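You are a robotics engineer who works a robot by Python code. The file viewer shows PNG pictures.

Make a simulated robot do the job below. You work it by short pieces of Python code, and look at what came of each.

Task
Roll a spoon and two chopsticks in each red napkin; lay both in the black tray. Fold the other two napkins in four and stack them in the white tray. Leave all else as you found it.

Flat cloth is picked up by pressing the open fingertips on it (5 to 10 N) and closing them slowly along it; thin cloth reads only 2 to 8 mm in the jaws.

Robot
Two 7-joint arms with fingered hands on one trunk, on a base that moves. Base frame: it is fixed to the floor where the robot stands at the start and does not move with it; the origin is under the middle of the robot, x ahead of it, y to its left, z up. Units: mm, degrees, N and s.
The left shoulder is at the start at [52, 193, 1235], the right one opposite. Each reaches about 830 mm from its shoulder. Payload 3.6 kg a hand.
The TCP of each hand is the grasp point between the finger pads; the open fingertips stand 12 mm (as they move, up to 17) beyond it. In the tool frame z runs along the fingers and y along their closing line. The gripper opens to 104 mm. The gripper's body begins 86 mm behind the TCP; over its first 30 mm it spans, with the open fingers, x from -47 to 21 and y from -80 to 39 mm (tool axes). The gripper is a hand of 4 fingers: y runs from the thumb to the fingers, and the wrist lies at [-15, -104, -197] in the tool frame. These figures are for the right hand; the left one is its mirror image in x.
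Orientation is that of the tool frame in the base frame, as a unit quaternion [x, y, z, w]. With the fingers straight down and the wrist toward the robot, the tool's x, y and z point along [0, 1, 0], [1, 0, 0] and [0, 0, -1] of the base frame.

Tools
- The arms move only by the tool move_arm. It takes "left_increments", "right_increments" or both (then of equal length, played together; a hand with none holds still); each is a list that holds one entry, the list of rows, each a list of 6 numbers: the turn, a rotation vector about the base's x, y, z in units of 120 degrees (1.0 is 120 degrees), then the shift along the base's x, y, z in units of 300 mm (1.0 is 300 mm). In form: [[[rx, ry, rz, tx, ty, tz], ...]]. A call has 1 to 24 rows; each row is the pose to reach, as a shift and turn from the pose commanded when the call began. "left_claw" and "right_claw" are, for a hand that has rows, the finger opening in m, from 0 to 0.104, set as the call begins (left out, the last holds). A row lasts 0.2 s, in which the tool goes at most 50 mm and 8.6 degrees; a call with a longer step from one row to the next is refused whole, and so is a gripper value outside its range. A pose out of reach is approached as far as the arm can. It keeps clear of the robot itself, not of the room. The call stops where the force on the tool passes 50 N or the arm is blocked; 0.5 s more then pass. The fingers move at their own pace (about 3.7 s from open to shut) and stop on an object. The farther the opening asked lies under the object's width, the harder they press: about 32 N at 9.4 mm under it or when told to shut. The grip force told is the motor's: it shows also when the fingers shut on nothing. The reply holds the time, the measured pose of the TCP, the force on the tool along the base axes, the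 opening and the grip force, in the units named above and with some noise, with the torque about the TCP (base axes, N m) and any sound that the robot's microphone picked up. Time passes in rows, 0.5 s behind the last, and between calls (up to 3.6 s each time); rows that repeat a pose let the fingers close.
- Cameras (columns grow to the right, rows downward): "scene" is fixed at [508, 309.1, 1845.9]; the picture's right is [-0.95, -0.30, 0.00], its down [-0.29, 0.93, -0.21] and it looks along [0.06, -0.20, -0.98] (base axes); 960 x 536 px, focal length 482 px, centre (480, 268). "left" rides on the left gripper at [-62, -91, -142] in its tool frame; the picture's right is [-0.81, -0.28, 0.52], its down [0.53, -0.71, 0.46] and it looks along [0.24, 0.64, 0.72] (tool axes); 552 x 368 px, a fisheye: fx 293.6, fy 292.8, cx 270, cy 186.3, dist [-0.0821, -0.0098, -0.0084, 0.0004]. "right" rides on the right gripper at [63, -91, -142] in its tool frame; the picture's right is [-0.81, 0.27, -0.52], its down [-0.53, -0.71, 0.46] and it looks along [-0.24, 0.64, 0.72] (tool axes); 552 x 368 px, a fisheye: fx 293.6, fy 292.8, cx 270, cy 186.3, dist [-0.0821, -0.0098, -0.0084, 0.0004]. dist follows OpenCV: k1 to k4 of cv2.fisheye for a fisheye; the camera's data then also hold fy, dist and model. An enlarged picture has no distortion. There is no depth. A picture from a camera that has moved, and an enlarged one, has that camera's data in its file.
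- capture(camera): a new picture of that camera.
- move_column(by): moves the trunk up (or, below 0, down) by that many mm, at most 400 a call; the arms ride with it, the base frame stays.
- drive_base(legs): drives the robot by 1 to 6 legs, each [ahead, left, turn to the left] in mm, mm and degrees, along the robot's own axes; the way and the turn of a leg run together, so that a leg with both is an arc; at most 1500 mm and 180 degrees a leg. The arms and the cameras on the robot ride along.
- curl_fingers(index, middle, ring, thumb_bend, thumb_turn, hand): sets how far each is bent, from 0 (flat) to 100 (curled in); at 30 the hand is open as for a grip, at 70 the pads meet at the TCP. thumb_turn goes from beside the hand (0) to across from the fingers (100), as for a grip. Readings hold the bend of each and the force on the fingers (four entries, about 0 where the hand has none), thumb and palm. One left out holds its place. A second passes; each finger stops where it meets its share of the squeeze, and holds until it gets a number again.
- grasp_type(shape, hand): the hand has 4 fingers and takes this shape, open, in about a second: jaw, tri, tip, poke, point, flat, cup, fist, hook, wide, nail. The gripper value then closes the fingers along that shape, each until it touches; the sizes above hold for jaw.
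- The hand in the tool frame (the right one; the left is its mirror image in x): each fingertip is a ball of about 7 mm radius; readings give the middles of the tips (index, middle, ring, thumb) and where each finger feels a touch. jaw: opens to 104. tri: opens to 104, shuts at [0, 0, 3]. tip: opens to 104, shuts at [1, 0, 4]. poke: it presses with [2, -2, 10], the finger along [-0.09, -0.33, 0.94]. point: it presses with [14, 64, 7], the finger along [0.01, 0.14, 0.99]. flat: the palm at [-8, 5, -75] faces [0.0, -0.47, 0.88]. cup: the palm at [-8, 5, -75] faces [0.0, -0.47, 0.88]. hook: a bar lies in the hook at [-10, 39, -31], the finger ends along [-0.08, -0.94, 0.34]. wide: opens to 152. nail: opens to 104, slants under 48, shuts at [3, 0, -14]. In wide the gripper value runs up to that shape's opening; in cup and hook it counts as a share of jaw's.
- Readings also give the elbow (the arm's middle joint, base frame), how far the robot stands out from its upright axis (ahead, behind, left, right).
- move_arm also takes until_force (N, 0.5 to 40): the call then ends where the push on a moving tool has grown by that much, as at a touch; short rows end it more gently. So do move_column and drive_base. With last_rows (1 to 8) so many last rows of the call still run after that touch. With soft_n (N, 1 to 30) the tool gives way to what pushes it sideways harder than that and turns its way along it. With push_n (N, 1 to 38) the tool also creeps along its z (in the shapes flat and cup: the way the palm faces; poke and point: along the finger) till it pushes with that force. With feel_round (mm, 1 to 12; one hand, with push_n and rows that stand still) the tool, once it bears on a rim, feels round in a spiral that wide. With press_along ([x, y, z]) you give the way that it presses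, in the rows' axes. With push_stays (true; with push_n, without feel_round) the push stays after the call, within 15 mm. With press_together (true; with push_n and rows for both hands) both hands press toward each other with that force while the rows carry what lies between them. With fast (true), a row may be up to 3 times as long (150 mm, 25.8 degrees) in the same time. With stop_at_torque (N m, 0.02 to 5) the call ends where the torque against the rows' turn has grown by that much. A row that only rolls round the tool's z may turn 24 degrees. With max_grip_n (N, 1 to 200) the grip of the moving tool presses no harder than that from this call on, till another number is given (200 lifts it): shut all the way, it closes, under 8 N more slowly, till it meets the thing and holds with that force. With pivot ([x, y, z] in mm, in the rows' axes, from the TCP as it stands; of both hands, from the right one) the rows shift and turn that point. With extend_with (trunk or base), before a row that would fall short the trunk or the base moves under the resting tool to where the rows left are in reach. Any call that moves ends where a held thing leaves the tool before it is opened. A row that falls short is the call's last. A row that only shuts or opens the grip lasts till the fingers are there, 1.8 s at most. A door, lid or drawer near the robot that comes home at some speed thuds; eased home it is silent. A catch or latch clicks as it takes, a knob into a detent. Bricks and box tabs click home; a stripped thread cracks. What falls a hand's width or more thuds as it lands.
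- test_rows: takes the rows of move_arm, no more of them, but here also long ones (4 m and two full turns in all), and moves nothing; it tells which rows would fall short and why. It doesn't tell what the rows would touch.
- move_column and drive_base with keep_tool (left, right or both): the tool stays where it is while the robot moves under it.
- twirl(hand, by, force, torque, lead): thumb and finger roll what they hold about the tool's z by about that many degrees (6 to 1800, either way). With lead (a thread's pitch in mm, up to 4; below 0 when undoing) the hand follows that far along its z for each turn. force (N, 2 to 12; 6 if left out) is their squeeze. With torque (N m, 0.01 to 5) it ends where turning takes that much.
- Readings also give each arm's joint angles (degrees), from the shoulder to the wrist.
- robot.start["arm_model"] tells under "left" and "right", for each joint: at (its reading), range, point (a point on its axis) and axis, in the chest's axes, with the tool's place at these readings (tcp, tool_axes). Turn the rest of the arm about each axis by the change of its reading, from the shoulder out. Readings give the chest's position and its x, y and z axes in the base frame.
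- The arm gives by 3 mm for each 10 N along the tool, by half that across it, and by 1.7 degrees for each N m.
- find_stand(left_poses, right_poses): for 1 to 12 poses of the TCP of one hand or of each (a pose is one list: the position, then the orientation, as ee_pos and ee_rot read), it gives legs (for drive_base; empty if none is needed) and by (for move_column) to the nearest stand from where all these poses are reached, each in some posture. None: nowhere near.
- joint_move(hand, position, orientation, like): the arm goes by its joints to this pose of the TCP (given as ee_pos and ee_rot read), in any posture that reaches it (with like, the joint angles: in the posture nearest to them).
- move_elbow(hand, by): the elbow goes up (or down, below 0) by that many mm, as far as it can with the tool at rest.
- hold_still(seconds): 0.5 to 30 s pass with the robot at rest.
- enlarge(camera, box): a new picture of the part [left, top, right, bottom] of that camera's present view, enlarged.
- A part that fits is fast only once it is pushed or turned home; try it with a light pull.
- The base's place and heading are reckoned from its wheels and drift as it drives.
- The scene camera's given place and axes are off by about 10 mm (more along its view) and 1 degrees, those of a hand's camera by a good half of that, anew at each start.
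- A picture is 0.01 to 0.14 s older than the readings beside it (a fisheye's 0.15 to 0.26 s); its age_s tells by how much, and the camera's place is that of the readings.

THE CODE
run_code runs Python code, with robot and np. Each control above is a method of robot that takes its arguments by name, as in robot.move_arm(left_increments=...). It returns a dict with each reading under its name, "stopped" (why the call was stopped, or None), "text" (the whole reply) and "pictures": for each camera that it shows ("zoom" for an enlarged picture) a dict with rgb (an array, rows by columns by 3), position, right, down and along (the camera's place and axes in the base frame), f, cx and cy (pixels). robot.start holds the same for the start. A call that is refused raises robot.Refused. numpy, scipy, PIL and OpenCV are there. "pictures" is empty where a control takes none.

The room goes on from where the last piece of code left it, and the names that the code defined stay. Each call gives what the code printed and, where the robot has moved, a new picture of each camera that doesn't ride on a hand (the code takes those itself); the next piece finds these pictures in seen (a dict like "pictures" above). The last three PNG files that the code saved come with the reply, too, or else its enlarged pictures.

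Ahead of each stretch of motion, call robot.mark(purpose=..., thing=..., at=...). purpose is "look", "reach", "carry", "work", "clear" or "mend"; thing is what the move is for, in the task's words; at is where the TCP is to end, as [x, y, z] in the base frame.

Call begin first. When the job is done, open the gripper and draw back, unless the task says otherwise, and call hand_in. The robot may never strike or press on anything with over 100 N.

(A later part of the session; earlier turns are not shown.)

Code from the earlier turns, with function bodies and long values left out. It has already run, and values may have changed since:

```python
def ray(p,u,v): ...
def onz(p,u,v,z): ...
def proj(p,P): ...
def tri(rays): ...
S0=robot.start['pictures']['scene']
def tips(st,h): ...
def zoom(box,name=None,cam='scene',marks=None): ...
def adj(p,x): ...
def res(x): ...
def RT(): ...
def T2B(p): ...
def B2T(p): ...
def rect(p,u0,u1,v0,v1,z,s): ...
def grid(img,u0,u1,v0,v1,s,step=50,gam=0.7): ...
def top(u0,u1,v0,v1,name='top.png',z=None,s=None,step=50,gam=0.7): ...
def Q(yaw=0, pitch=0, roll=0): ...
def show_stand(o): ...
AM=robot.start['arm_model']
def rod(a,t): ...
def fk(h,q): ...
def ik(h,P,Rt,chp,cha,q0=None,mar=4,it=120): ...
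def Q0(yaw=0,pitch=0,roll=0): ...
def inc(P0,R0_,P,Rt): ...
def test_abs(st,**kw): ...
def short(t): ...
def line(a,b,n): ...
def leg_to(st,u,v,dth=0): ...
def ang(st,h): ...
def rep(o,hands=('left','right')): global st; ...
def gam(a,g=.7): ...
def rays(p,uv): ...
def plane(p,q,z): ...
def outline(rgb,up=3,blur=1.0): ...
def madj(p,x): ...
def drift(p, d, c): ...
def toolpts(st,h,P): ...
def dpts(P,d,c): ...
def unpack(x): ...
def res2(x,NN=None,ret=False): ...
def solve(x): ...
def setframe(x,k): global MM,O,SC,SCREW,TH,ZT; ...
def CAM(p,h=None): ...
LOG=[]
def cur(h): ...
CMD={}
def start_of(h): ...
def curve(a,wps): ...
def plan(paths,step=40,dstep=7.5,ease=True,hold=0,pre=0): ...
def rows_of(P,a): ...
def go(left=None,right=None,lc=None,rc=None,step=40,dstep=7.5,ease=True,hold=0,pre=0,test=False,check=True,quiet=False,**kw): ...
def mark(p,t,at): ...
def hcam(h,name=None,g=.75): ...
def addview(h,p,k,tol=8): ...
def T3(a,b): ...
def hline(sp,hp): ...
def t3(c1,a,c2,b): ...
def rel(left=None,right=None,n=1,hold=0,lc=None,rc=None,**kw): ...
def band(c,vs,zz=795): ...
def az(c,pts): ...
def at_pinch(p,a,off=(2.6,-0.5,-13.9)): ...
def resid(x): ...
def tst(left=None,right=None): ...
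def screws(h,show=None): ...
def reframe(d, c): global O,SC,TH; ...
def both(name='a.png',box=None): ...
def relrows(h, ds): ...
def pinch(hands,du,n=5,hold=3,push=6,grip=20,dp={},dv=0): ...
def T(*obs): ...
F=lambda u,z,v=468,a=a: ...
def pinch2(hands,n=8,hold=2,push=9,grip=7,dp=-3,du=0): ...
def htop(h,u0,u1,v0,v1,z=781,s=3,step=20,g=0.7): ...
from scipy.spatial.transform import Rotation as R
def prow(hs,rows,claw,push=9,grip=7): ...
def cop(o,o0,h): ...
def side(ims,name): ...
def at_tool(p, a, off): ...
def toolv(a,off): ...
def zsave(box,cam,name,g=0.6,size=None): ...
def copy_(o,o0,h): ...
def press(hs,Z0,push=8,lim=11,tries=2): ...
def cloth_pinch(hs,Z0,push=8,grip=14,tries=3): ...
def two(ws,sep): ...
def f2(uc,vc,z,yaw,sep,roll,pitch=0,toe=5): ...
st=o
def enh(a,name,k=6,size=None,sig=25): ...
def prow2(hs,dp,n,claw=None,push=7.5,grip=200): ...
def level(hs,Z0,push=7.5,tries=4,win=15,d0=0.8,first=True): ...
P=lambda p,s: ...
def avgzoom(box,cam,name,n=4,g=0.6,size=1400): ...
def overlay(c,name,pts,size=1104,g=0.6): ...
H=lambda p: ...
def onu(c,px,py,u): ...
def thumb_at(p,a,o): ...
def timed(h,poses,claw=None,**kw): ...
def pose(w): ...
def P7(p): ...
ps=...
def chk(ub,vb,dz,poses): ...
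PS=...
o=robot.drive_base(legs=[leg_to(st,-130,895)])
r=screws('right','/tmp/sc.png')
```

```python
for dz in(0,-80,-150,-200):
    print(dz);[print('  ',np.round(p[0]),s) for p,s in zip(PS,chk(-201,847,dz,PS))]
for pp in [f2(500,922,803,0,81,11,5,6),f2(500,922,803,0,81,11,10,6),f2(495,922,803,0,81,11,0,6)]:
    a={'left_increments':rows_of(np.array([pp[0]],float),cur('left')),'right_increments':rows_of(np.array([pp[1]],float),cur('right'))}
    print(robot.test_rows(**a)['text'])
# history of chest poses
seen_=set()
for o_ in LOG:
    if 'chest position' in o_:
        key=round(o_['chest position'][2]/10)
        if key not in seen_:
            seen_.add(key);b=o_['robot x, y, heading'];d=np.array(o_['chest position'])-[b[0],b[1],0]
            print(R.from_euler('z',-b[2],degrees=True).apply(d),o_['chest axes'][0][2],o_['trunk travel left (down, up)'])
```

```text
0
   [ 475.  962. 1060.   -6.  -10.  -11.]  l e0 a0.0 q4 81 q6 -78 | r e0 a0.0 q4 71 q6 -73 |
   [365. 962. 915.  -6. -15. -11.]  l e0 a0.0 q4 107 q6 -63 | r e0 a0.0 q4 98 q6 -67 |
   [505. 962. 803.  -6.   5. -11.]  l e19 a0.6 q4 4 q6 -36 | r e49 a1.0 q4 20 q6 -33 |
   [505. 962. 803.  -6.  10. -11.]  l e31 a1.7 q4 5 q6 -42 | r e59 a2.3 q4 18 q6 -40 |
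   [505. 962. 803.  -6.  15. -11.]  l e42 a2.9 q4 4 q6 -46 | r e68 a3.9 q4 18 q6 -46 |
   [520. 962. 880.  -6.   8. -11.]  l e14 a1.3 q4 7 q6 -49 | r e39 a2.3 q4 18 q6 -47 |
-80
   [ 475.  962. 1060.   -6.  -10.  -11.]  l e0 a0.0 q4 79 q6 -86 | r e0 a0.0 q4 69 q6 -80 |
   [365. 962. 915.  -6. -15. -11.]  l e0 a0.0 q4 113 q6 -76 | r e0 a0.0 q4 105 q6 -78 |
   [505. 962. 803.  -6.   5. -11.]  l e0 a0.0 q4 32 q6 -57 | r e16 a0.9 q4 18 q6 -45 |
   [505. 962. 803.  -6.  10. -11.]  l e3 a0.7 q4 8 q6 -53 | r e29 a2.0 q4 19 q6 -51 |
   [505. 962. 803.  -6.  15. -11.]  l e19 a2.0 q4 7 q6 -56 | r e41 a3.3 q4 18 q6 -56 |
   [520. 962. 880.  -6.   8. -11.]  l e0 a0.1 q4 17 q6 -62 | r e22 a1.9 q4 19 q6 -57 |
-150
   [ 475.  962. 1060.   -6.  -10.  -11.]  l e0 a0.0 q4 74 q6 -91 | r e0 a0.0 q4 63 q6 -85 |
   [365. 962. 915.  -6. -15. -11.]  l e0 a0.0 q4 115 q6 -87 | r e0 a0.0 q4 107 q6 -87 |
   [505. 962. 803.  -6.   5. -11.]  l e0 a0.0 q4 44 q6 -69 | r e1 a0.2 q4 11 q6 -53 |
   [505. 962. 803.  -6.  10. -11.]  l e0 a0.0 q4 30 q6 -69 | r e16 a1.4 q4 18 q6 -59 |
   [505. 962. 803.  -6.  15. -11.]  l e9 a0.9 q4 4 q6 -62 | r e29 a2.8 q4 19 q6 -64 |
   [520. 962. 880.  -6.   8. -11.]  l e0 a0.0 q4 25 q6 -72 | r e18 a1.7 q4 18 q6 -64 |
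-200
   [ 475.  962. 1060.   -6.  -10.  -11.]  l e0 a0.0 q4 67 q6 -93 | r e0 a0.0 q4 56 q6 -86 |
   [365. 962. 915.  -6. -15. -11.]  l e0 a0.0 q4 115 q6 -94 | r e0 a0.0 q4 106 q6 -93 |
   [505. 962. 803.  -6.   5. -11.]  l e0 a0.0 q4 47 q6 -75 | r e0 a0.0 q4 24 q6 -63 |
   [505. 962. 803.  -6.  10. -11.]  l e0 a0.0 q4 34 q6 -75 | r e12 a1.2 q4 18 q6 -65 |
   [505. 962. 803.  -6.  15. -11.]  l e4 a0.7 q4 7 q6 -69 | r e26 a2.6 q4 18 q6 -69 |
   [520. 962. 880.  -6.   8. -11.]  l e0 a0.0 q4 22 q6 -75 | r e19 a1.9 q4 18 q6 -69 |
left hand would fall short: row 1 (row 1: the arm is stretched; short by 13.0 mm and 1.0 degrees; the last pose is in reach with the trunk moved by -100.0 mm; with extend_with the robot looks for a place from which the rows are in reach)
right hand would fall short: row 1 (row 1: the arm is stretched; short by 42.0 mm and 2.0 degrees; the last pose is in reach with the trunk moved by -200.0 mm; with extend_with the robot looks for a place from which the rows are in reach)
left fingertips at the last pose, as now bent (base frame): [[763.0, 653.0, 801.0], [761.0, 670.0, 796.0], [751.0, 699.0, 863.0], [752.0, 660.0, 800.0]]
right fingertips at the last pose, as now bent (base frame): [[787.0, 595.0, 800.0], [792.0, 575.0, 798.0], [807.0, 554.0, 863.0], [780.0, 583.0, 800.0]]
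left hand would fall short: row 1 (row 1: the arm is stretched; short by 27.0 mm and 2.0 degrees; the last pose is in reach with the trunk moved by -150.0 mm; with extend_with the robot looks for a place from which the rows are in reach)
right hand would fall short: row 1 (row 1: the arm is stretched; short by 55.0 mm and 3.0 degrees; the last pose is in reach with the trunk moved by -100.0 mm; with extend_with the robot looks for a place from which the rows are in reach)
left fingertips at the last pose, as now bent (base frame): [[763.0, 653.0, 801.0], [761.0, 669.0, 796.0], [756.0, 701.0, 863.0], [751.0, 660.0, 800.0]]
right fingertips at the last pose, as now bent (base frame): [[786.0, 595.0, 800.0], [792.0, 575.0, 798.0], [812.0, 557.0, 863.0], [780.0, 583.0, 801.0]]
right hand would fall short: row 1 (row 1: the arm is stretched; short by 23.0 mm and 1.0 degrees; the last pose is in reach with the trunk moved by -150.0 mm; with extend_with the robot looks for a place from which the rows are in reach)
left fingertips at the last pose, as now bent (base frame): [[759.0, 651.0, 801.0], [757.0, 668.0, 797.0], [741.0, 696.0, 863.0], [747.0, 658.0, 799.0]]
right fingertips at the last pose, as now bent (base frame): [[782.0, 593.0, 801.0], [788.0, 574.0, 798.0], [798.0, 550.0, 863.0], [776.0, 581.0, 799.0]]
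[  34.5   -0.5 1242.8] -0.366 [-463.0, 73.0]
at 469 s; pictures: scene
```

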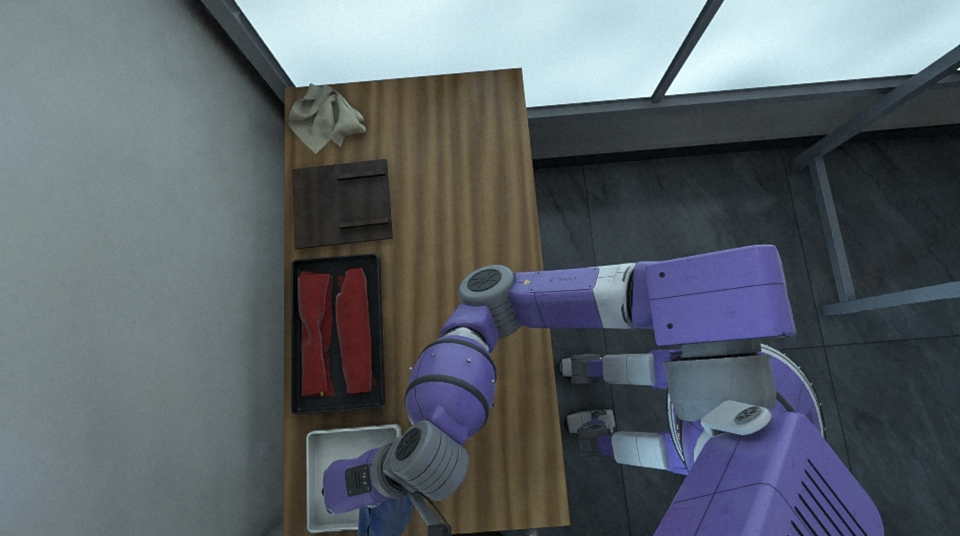

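```python
l_,r_=f2(468,921,1170,0,81,11,-10,6)
mark('carry','blue napkin to the white tray',[468,921,1045])
go(left=[l_],right=[r_],step=30,hold=1)
o=robot.move_column(by=-125);rep(o);CMD.clear()
print(st['chest position'],st['chest axes'][0],st['left_elbow'],st['right_elbow'],st['stands out'])
both('/tmp/a.png')
top(300,600,780,1060,'/tmp/top.png',z=784,step=20)
```

```text
t 470.2 stopped: None base [-201.4  847.3] -0.1
  left [ 468.5  961.  1170.4] [ -6.2 -10.  -10.9] F [ 0.1 -0.  -0.3] open 0.0 grip 11.8 ff [0.0, 0.1, 0.0, 0.1, 0.0, 0.0] q [ 89.  16. -23.  79.  34. -89.  21.]
  right [ 467.7  880.9 1170. ] [ 5.8 -9.9 10.8] F [-0.4  0.1  0.3] open 0.0 grip 12.2 ff [0.0, 0.0, 0.1, 0.0, 0.0, 0.0] q [100.   5. -45.  69.  35. -82.  40.]
  > left joints allow a turn about the tool's z of: [70.0, -50.0]
  > right joints allow a turn about the tool's z of: [60.0, -70.0]
  > stops so far: 1
t 472.5 stopped: None base [-201.4  847.3] -0.1
  left [ 468.   961.3 1046.4] [ -6.  -10.1 -11. ] F [ 0.3 -0.2 -0.4] open 0.0 grip 12.3 ff [0.0, 0.1, 0.0, 0.0, 0.0, 0.1] q [ 96.  13. -17.  88.  30. -96.  21.]
  right [ 467.3  880.6 1046.9] [  5.9 -10.2  11. ] F [ 0.2  0.3 -0.2] open 0.0 grip 11.5 ff [0.0, 0.0, 0.0, 0.1, 0.1, 0.0] q [101.  -3. -28.  79.  20. -93.  33.]
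  > stops so far: 1
[206.0, 321.7, 1116.7] [0.7893, 0.3025, -0.5343] [397.0, 670.0, 996.0] [560.0, 281.0, 1017.0] [710.0, 280.0, 320.0, 260.0]
at 473 s; pictures: scene, a.png, top.png
```

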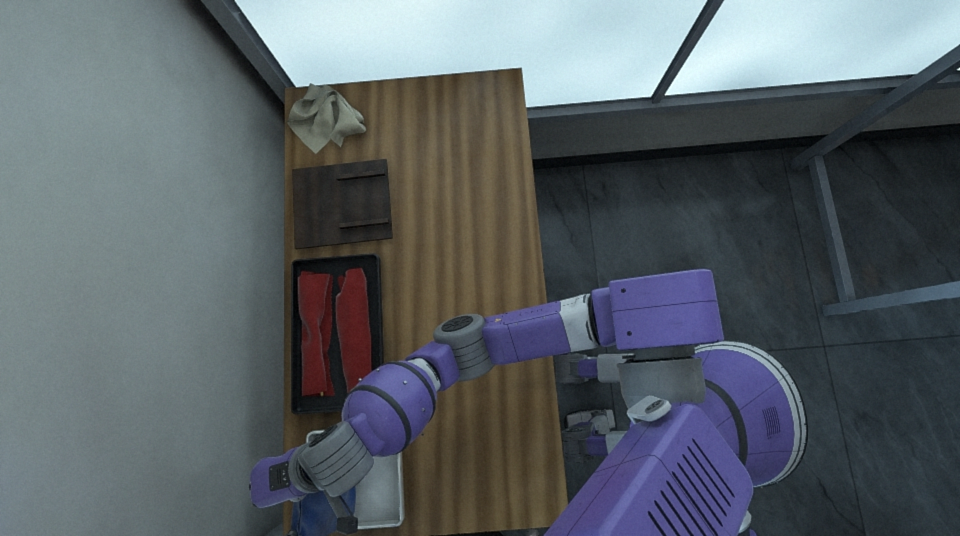

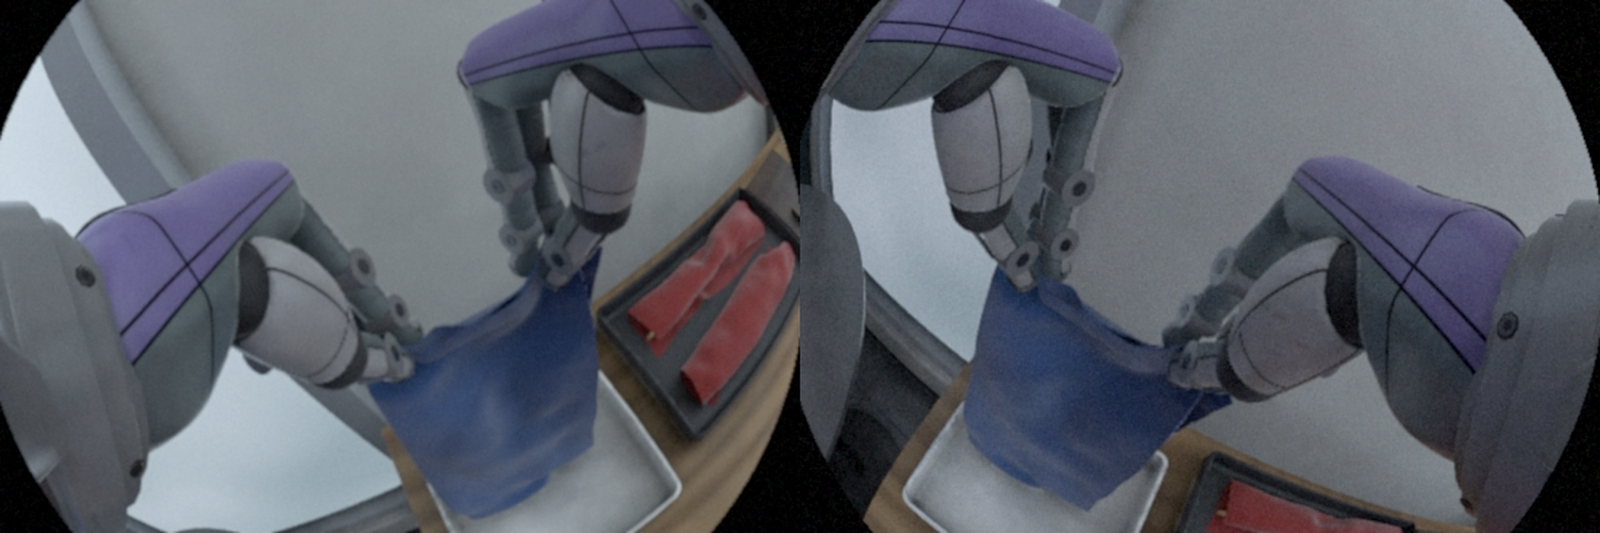

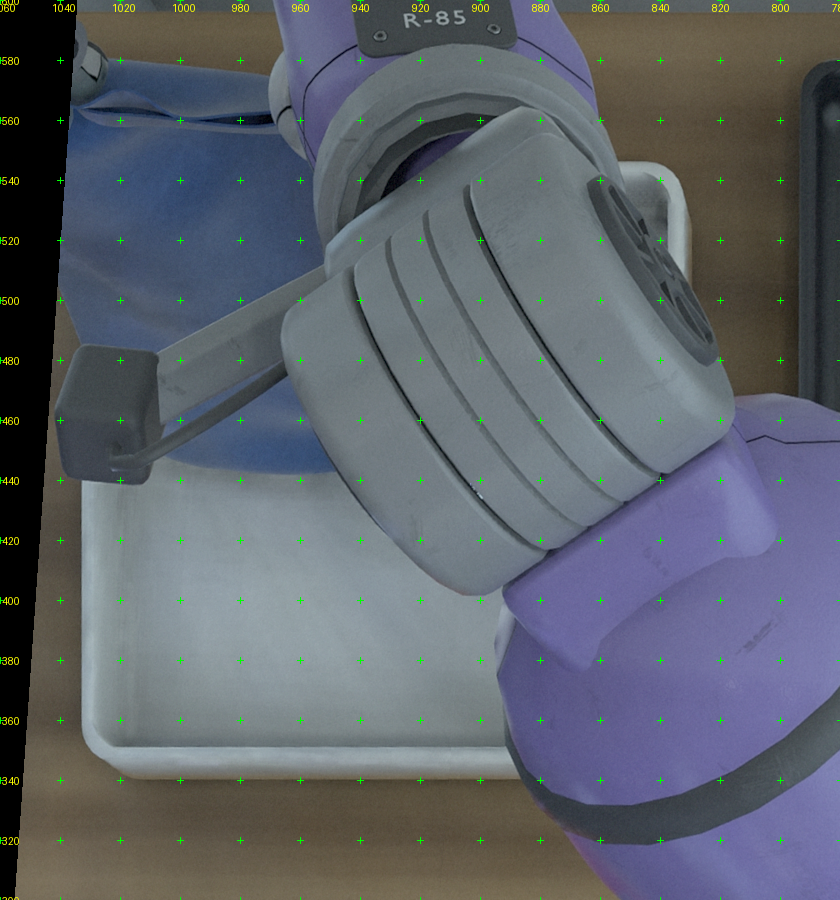

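```python
ZL=avgzoom([250,230,470,368],'left','/tmp/l.png',size=1100)
ZR=avgzoom([70,230,290,368],'right','/tmp/r.png',size=1100)
print(ZL['rgb'].shape)
```

```text
(552, 552, 3)
at 473 s; pictures: l.png, r.png
```

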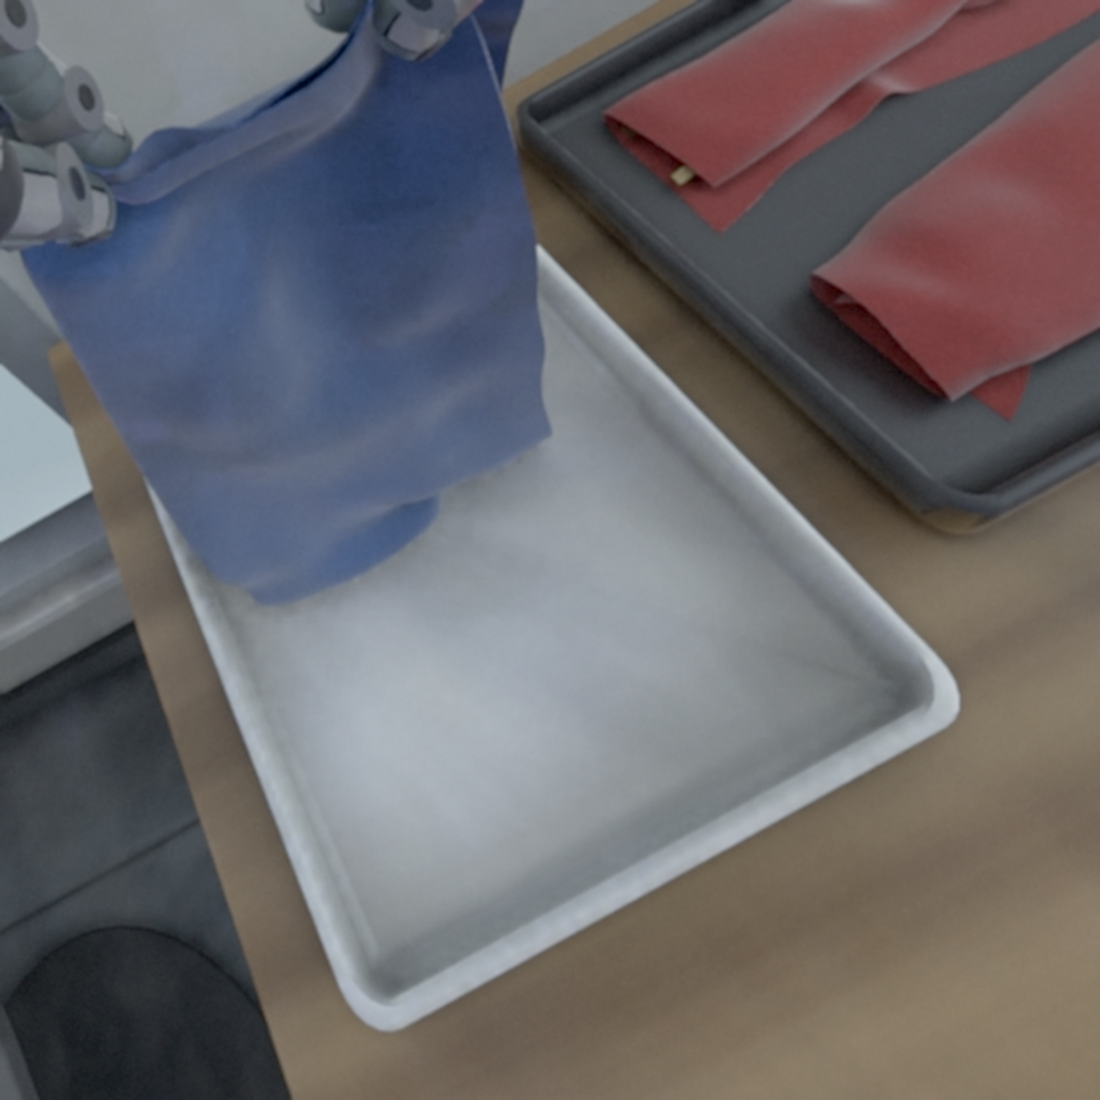

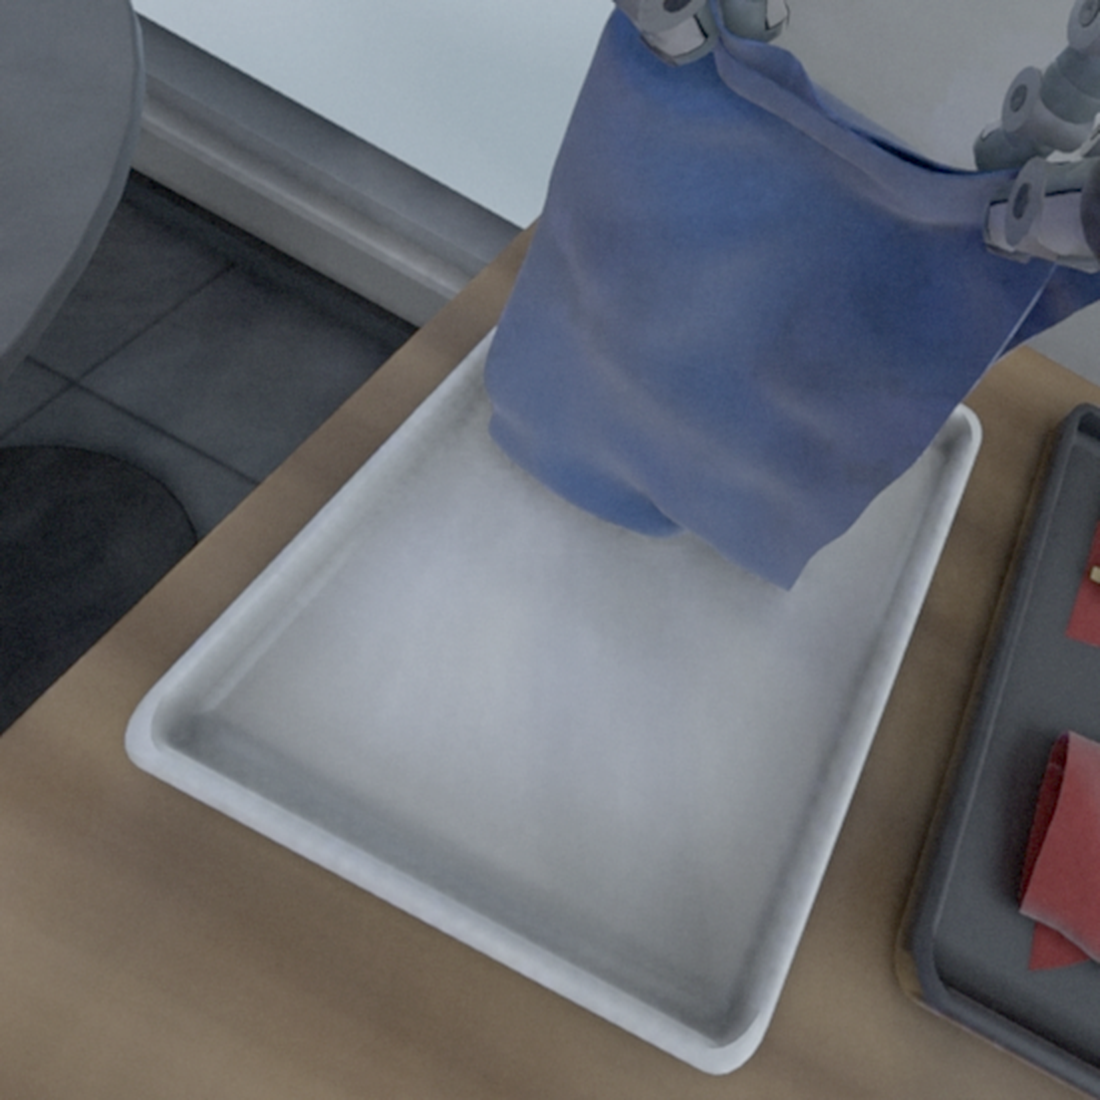

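```python
CL=CAM(ZL,'left');CR=CAM(ZR,'right');s_=552/1100
for n_,a_,b_ in[('corner',(551,433),(790,589)),('bulge end',(438,505),(680,530)),('left low',(262,600),(492,435)),('rim NL',(375,1005),(140,745)),('rim NR',(945,705),(735,1060))]:
    print(n_,t3(CL,np.array(a_)*s_,CR,np.array(b_)*s_))
```

```text
corner (array([439.3, 869.8, 822.5]), [0.2, 0.2])
bulge end (array([448.8, 915.3, 780.4]), [1.1, 1.1])
left low (array([444.4, 993.5, 796.6]), [0.7, 0.7])
rim NL (array([ 343.7, 1010.2,  806.3]), [1.2, 1.2])
rim NR (array([341.8, 820. , 779.9]), [0.4, 0.4])
at 473 s; pictures: none, as the robot has not moved
```

```python
W=[f2(455,921,1005,0,81,11,-11,6),f2(405,921,952,0,81,11,-13,6),f2(350,921,908,0,81,11,-15,6)]
mark('work','blue napkin: lay first half in the white tray',[350,921,908])
go(left=[w[0] for w in W],right=[w[1] for w in W],step=16,hold=1)
both('/tmp/a.png')
top(300,600,780,1060,'/tmp/top.png',z=786,step=20)
```

```text
t 476.2 stopped: None base [-201.4  847.3] -0.1
  left [350.  961.6 906.6] [ -5.9 -14.7 -11.3] F [ 0.2 -0.4 -0.3] open 0.0 grip 12.2 ff [0.0, 0.1, 0.0, 0.0, 0.1, 0.0] q [ 60.  21. -15. 125.  24. -90.  28.]
  right [350.2 880.  905.9] [  6.  -14.6  11.1] F [ 0.   0.1 -0.1] open 0.0 grip 11.7 ff [0.0, 0.0, 0.0, 0.0, 0.0, 0.0] q [ 78.  16. -49. 116.  15. -90.  55.]
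  > left joints allow a turn about the tool's z of: [220.0, -50.0]
  > right joints allow a turn about the tool's z of: [40.0, -220.0]
  > stops so far: 1
at 477 s; pictures: scene, a.png, top.png
```

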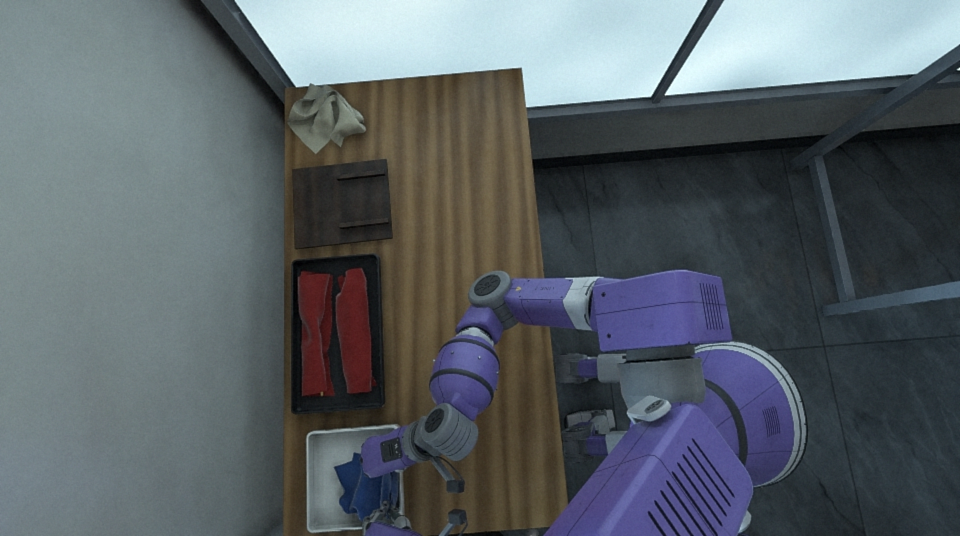

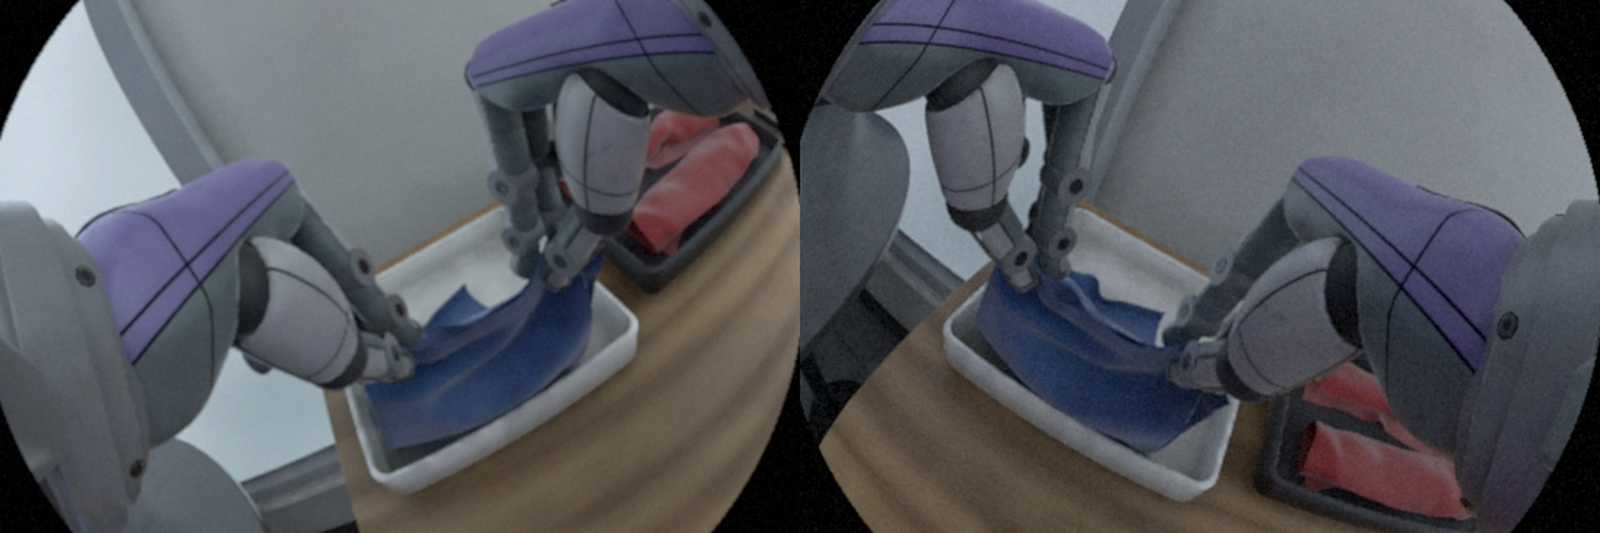

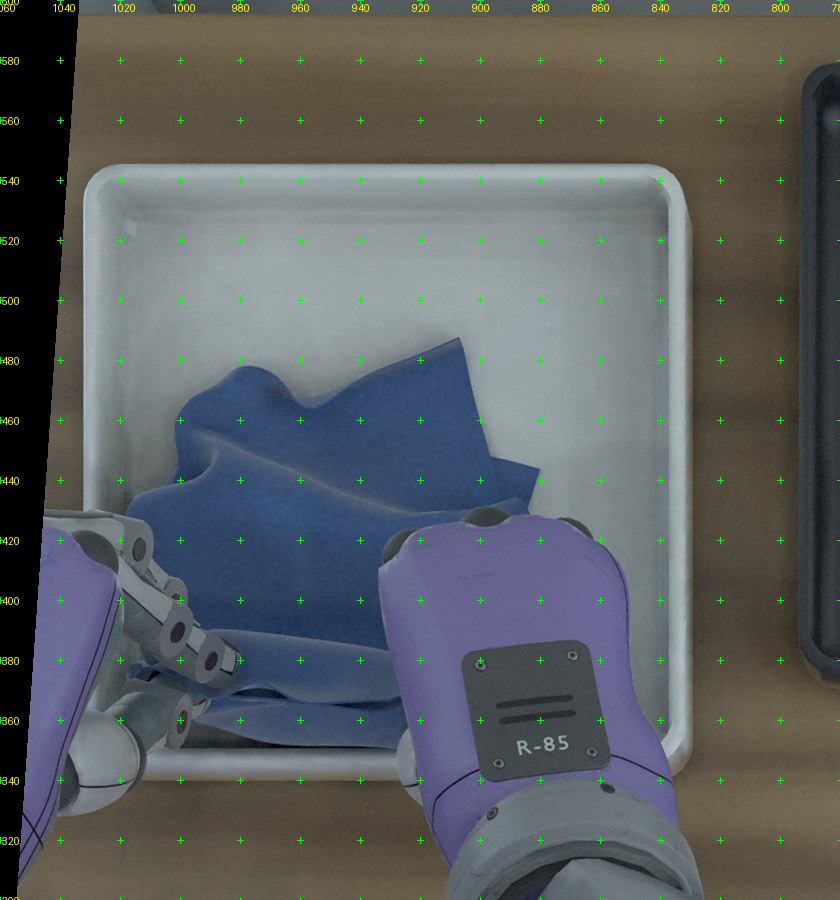

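```python
Z=avgzoom([315,440,415,530],'scene','/tmp/z.png',n=6,g=0.5,size=1400)
ZL=avgzoom([230,160,450,350],'left','/tmp/l.png',size=1100,g=.5)
ZR=avgzoom([90,160,310,350],'right','/tmp/r.png',size=1100,g=.5)
```

```text
at 477 s; pictures: z.png, l.png, r.png
```

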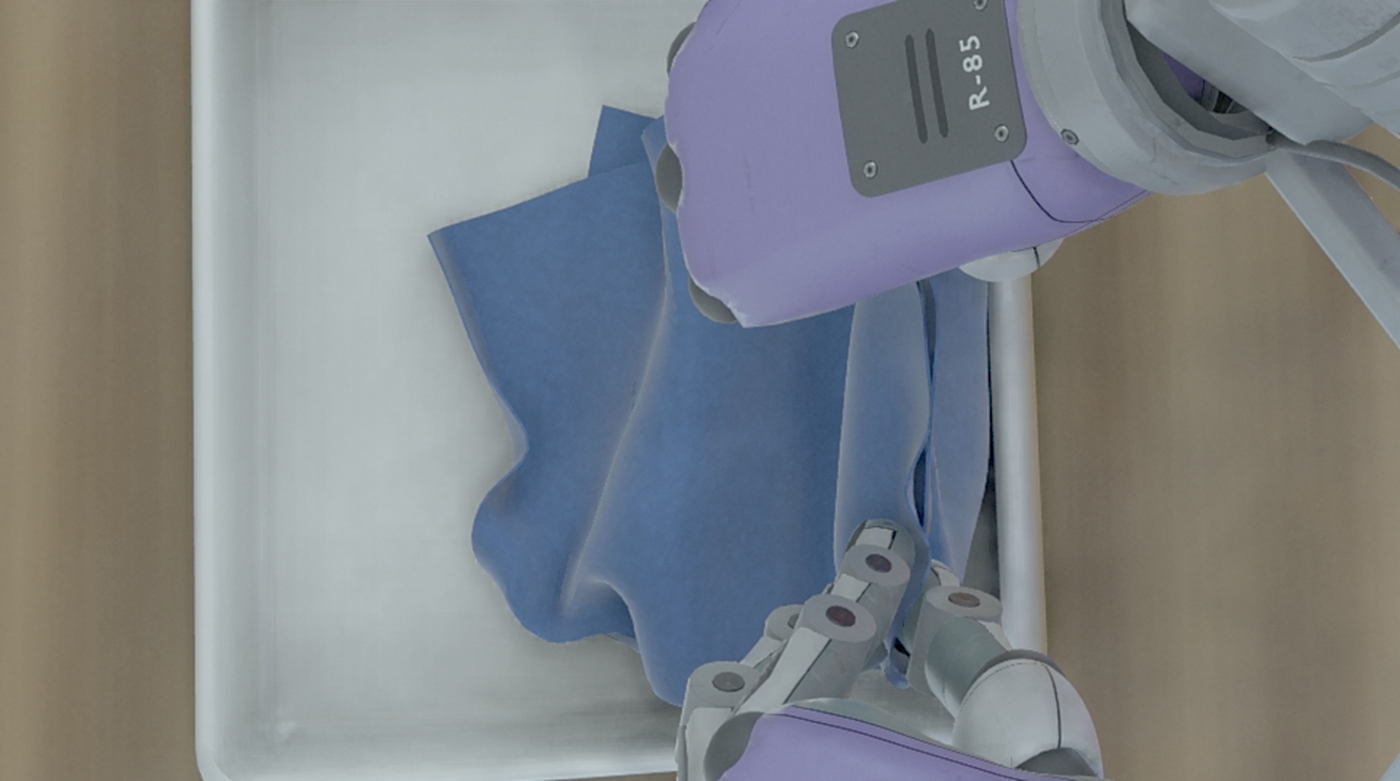

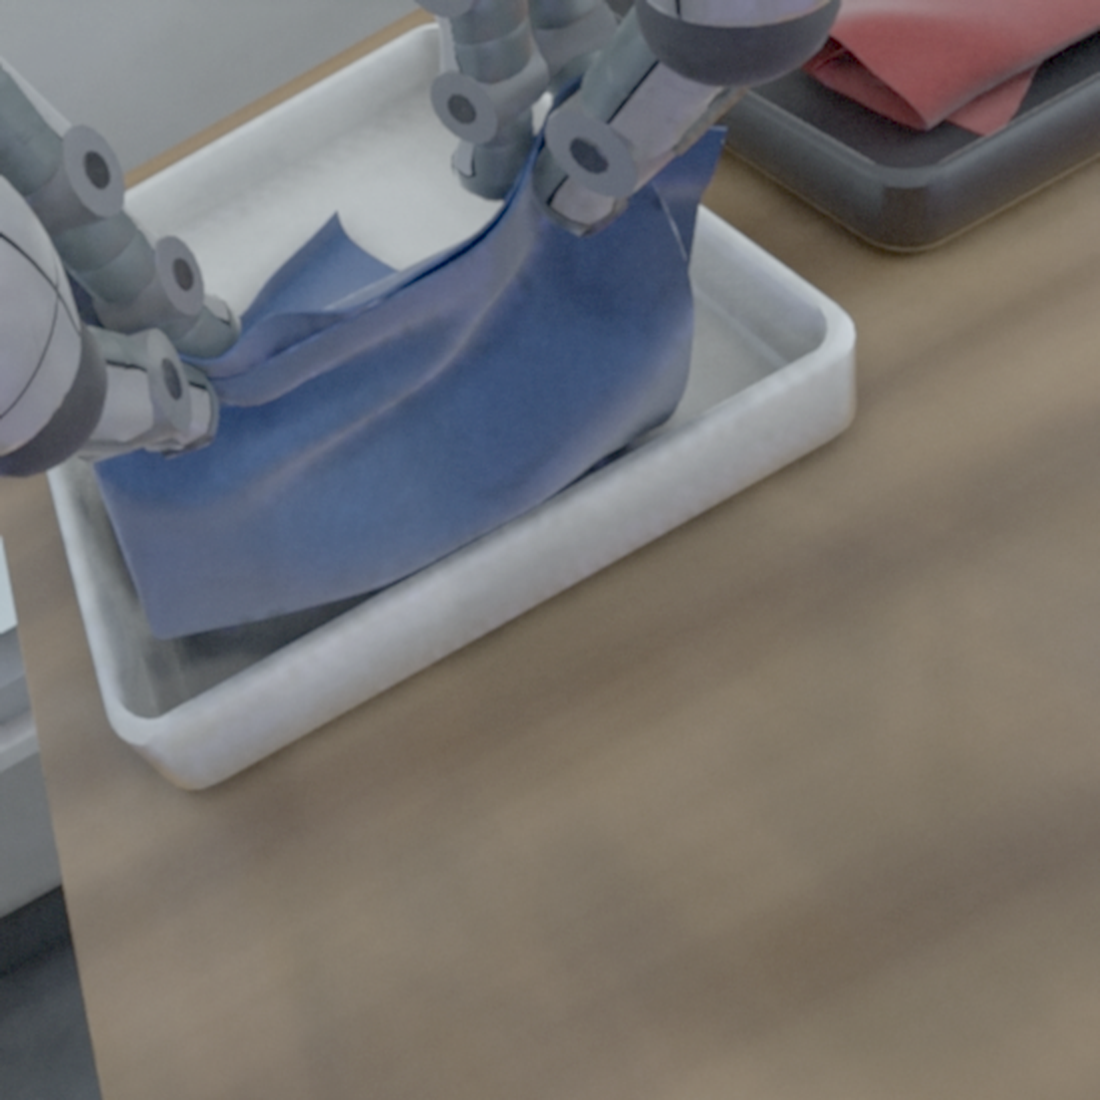

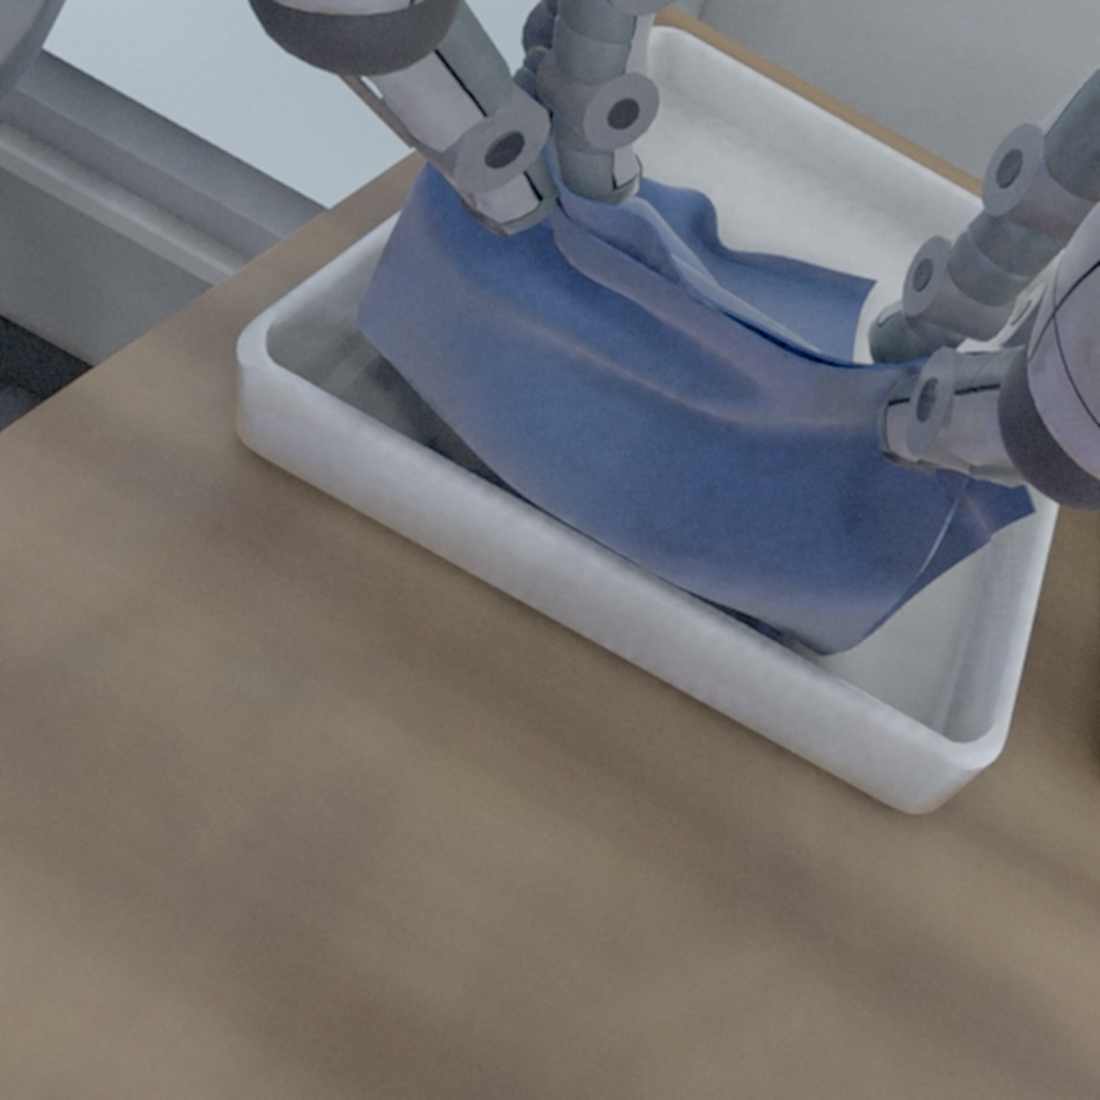

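```python
S=CAM(S0)
for px in[(825,310),(846,306),(959,290),(796,163),(812,158)]: print(px,B2T(onz(S,*px,0)))
PS=[f2(400,921,1075,0,81,11,-20,6),f2(380,921,1075,0,81,11,-25,6),f2(590,921,895,0,81,11,-30,6),f2(575,921,915,0,81,11,-25,6),f2(525,921,925,0,81,11,-20,6),f2(398,921,805,0,81,11,-15,6)]
[print('  ',np.round(p[0]),s) for p,s in zip(PS,chk(-201,847,0,PS))]
PS=[f2(50,921,1075,0,81,11,-20,6),f2(-40,921,1050,0,81,11,-25,6),f2(-40,921,950,0,81,11,-20,6),f2(-30,921,860,0,81,11,-15,6),f2(250,921,840,0,81,11,-20,6)]
for ub in(-500,-540,-580):
    print(ub);[print('  ',np.round(p[0]),s) for p,s in zip(PS,chk(ub,847,0,PS))]
print(sorted({tuple(np.round(B2T([*o_['robot x, y, heading'][:2],0])[:2],-1)) for o_ in LOG}))
```

```text
(825, 310) [-1148.2   615.9     0. ]
(846, 306) [-1229.9   607.2     0. ]
(959, 290) [-1665.7   581.      0. ]
(796, 163) [-1161.8    16.8    -0. ]
(812, 158) [-1229.9     1.1     0. ]
   [ 400.  962. 1075.   -6.  -20.  -11.]  l e0 a0.0 q4 113 q6 -102 | r e0 a0.0 q4 104 q6 -97 |
   [ 380.  962. 1075.   -6.  -25.  -11.]  l e0 a0.0 q4 121 q6 -101 | r e0 a0.0 q4 113 q6 -98 |
   [590. 962. 895.  -6. -30. -11.]  l e0 a0.0 q4 64 q6 -43 | r e0 a0.0 q4 53 q6 -38 |
   [575. 962. 915.  -6. -25. -11.]  l e0 a0.0 q4 68 q6 -53 | r e0 a0.0 q4 57 q6 -47 |
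   [525. 962. 925.  -6. -20. -11.]  l e0 a0.0 q4 82 q6 -67 | r e0 a0.0 q4 73 q6 -62 |
   [398. 962. 805.  -6. -15. -11.]  l e0 a0.0 q4 108 q6 -68 | r e0 a0.0 q4 99 q6 -69 |
-500
   [  50.  962. 1075.   -6.  -20.  -11.]  l e0 a0.0 q4 124 q6 -110 | r e0 a0.0 q4 116 q6 -106 |
   [ -40.  962. 1050.   -6.  -25.  -11.]  l e13 a3.7 q4 142 q6 -106 | r e0 a0.0 q4 137 q6 -113 |
   [-40. 962. 950.  -6. -20. -11.]  l e16 a3.7 q4 142 q6 -95 | r e0 a0.0 q4 137 q6 -107 |
   [-30. 962. 860.  -6. -15. -11.]  l e0 a0.0 q4 140 q6 -86 | r e0 a0.0 q4 130 q6 -93 |
   [250. 962. 840.  -6. -20. -11.]  l e0 a0.0 q4 69 q6 -52 | r e0 a0.0 q4 58 q6 -47 |
-540
   [  50.  962. 1075.   -6.  -20.  -11.]  l e0 a0.0 q4 115 q6 -104 | r e0 a0.0 q4 107 q6 -99 |
   [ -40.  962. 1050.   -6.  -25.  -11.]  l e0 a0.0 q4 140 q6 -110 | r e0 a0.0 q4 130 q6 -110 |
   [-40. 962. 950.  -6. -20. -11.]  l e0 a0.0 q4 140 q6 -97 | r e0 a0.0 q4 130 q6 -100 |
   [-30. 962. 860.  -6. -15. -11.]  l e0 a0.0 q4 132 q6 -84 | r e0 a0.0 q4 122 q6 -88 |
   [250. 962. 840.  -6. -20. -11.]  l e0 a0.0 q4 51 q6 -45 | r e0 a0.0 q4 35 q6 -36 |
-580
   [  50.  962. 1075.   -6.  -20.  -11.]  l e0 a0.0 q4 106 q6 -98 | r e0 a0.0 q4 97 q6 -93 |
   [ -40.  962. 1050.   -6.  -25.  -11.]  l e0 a0.0 q4 132 q6 -103 | r e0 a0.0 q4 122 q6 -103 |
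   [-40. 962. 950.  -6. -20. -11.]  l e0 a0.0 q4 131 q6 -92 | r e0 a0.0 q4 122 q6 -94 |
   [-30. 962. 860.  -6. -15. -11.]  l e0 a0.0 q4 123 q6 -81 | r e0 a0.0 q4 114 q6 -83 |
   [250. 962. 840.  -6. -20. -11.]  l e2 a0.3 q4 11 q6 -29 | r e27 a1.6 q4 15 q6 -16 |
[(np.float64(-400.0), np.float64(660.0)), (np.float64(-210.0), np.float64(840.0)), (np.float64(-200.0), np.float64(540.0)), (np.float64(-200.0), np.float64(730.0)), (np.float64(-200.0), np.float64(850.0)), (np.float64(-140.0), np.float64(650.0))]
at 477 s; pictures: none, as the robot has not moved
```

```python
W=[f2(375,921,980,0,81,11,-17,6),f2(385,921,1078,0,81,11,-20,6)]
mark('mend','blue napkin: lift out, its layers landed apart',[385,921,1078])
go(left=[w[0] for w in W],right=[w[1] for w in W],step=30)
mark('mend','blue napkin: carry in front of the table edge',[0,921,1078])
o=robot.drive_base(legs=[leg_to(st,-585,847)]);rep(o);CMD.clear()
r=screws('right')
both('/tmp/a.png')
```

```text
t 478.7 stopped: None base [-201.4  847.3] -0.1
  left [ 384.8  962.1 1076.7] [ -6.1 -19.9 -11. ] F [ 0.3 -0.3 -0.7] open 0.0 grip 11.3 ff [0.0, 0.0, 0.1, 0.0, 0.1, 0.0] q [  88.   17.  -14.  116.   31. -104.   28.]
  right [ 385.1  880.6 1076.1] [  6.  -19.5  10.9] F [-0.4 -0.3 -0.3] open 0.0 grip 12.3 ff [0.0, 0.0, 0.0, 0.0, 0.0, 0.0] q [104.  13. -45. 107.  30. -97.  55.]
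  > left joints allow a turn about the tool's z of: [200.0, -130.0]
  > right joints allow a turn about the tool's z of: [140.0, -150.0]
  > stops so far: 1
t 481.8 stopped: None base [-580.8  849.8] -0.2
  left [   7.1  963.3 1076.5] [ -6. -20. -11.] F [ 0.1 -0.3 -0.6] open 0.0 grip 12.6 ff [0.0, 0.0, 0.0, 0.0, 0.1, 0.0] q [  88.   17.  -14.  116.   31. -104.   28.]
  right [   8.   881.6 1076.4] [  6.2 -19.6  11. ] F [-0.4 -0.6 -0.1] open 0.0 grip 12.0 ff [0.1, 0.1, 0.0, 0.0, 0.0, 0.0] q [104.  13. -45. 107.  30. -97.  55.]
  > stops so far: 1
right seen - told [-6.   8.1  0. ] score 10.4 at [ -38.1  839.8 1184.6]
at 483 s; pictures: scene, a.png
```

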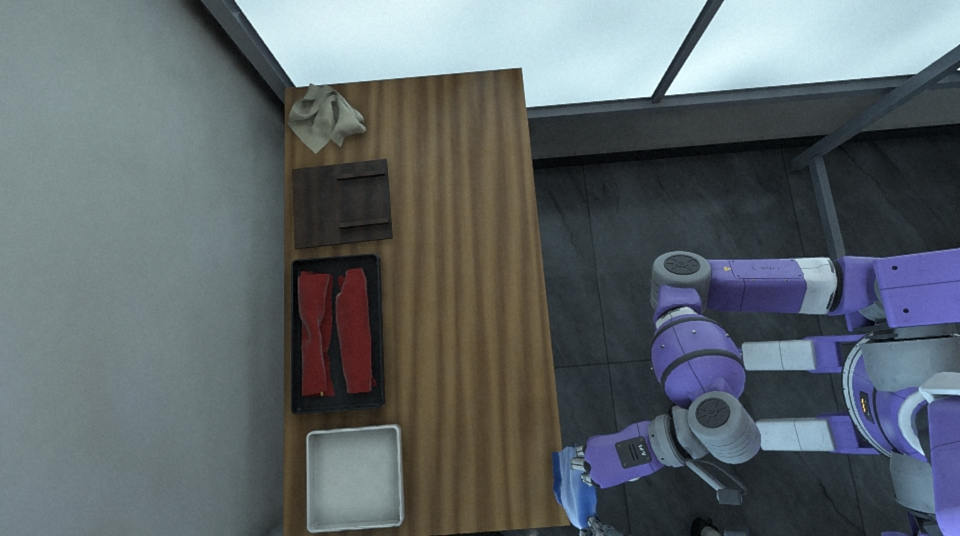

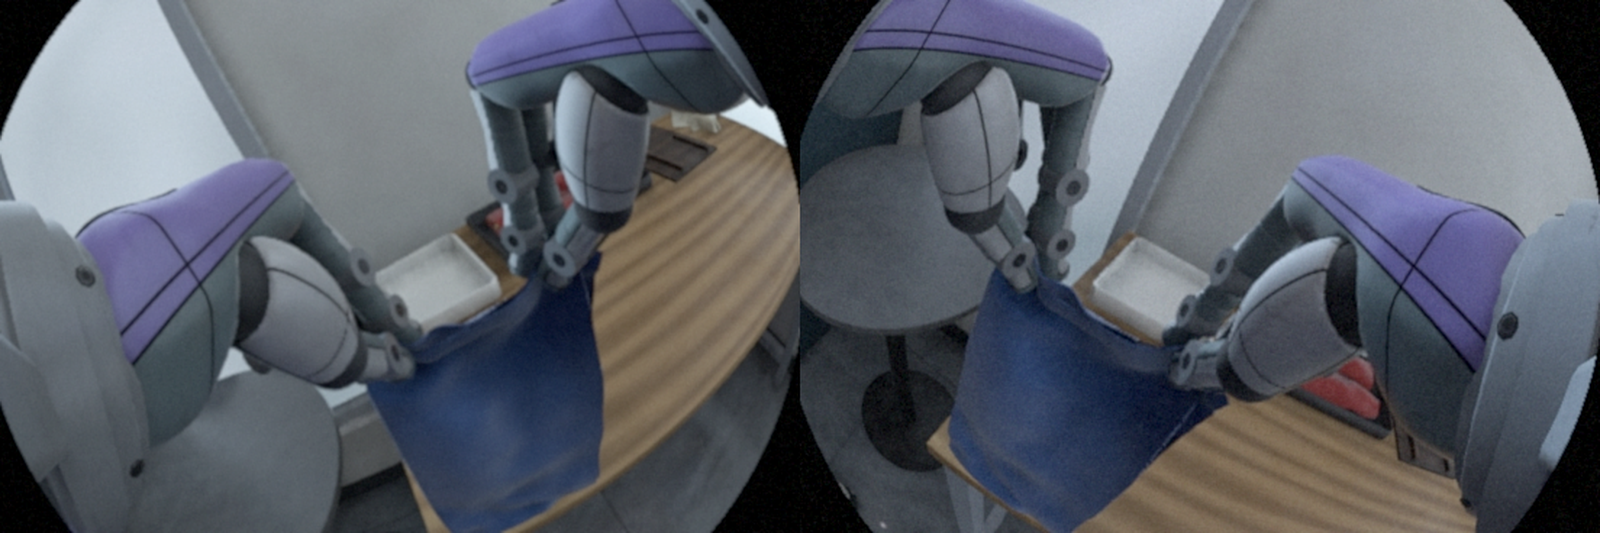

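```python
Z=avgzoom([520,435,640,536],'scene','/tmp/z.png',n=6,g=0.7,size=1400)
ZL=avgzoom([250,230,470,368],'left','/tmp/l.png',size=900,g=.5)
ZR=avgzoom([70,230,290,368],'right','/tmp/r.png',size=900,g=.5)
```

```text
at 483 s; pictures: z.png, l.png, r.png
```

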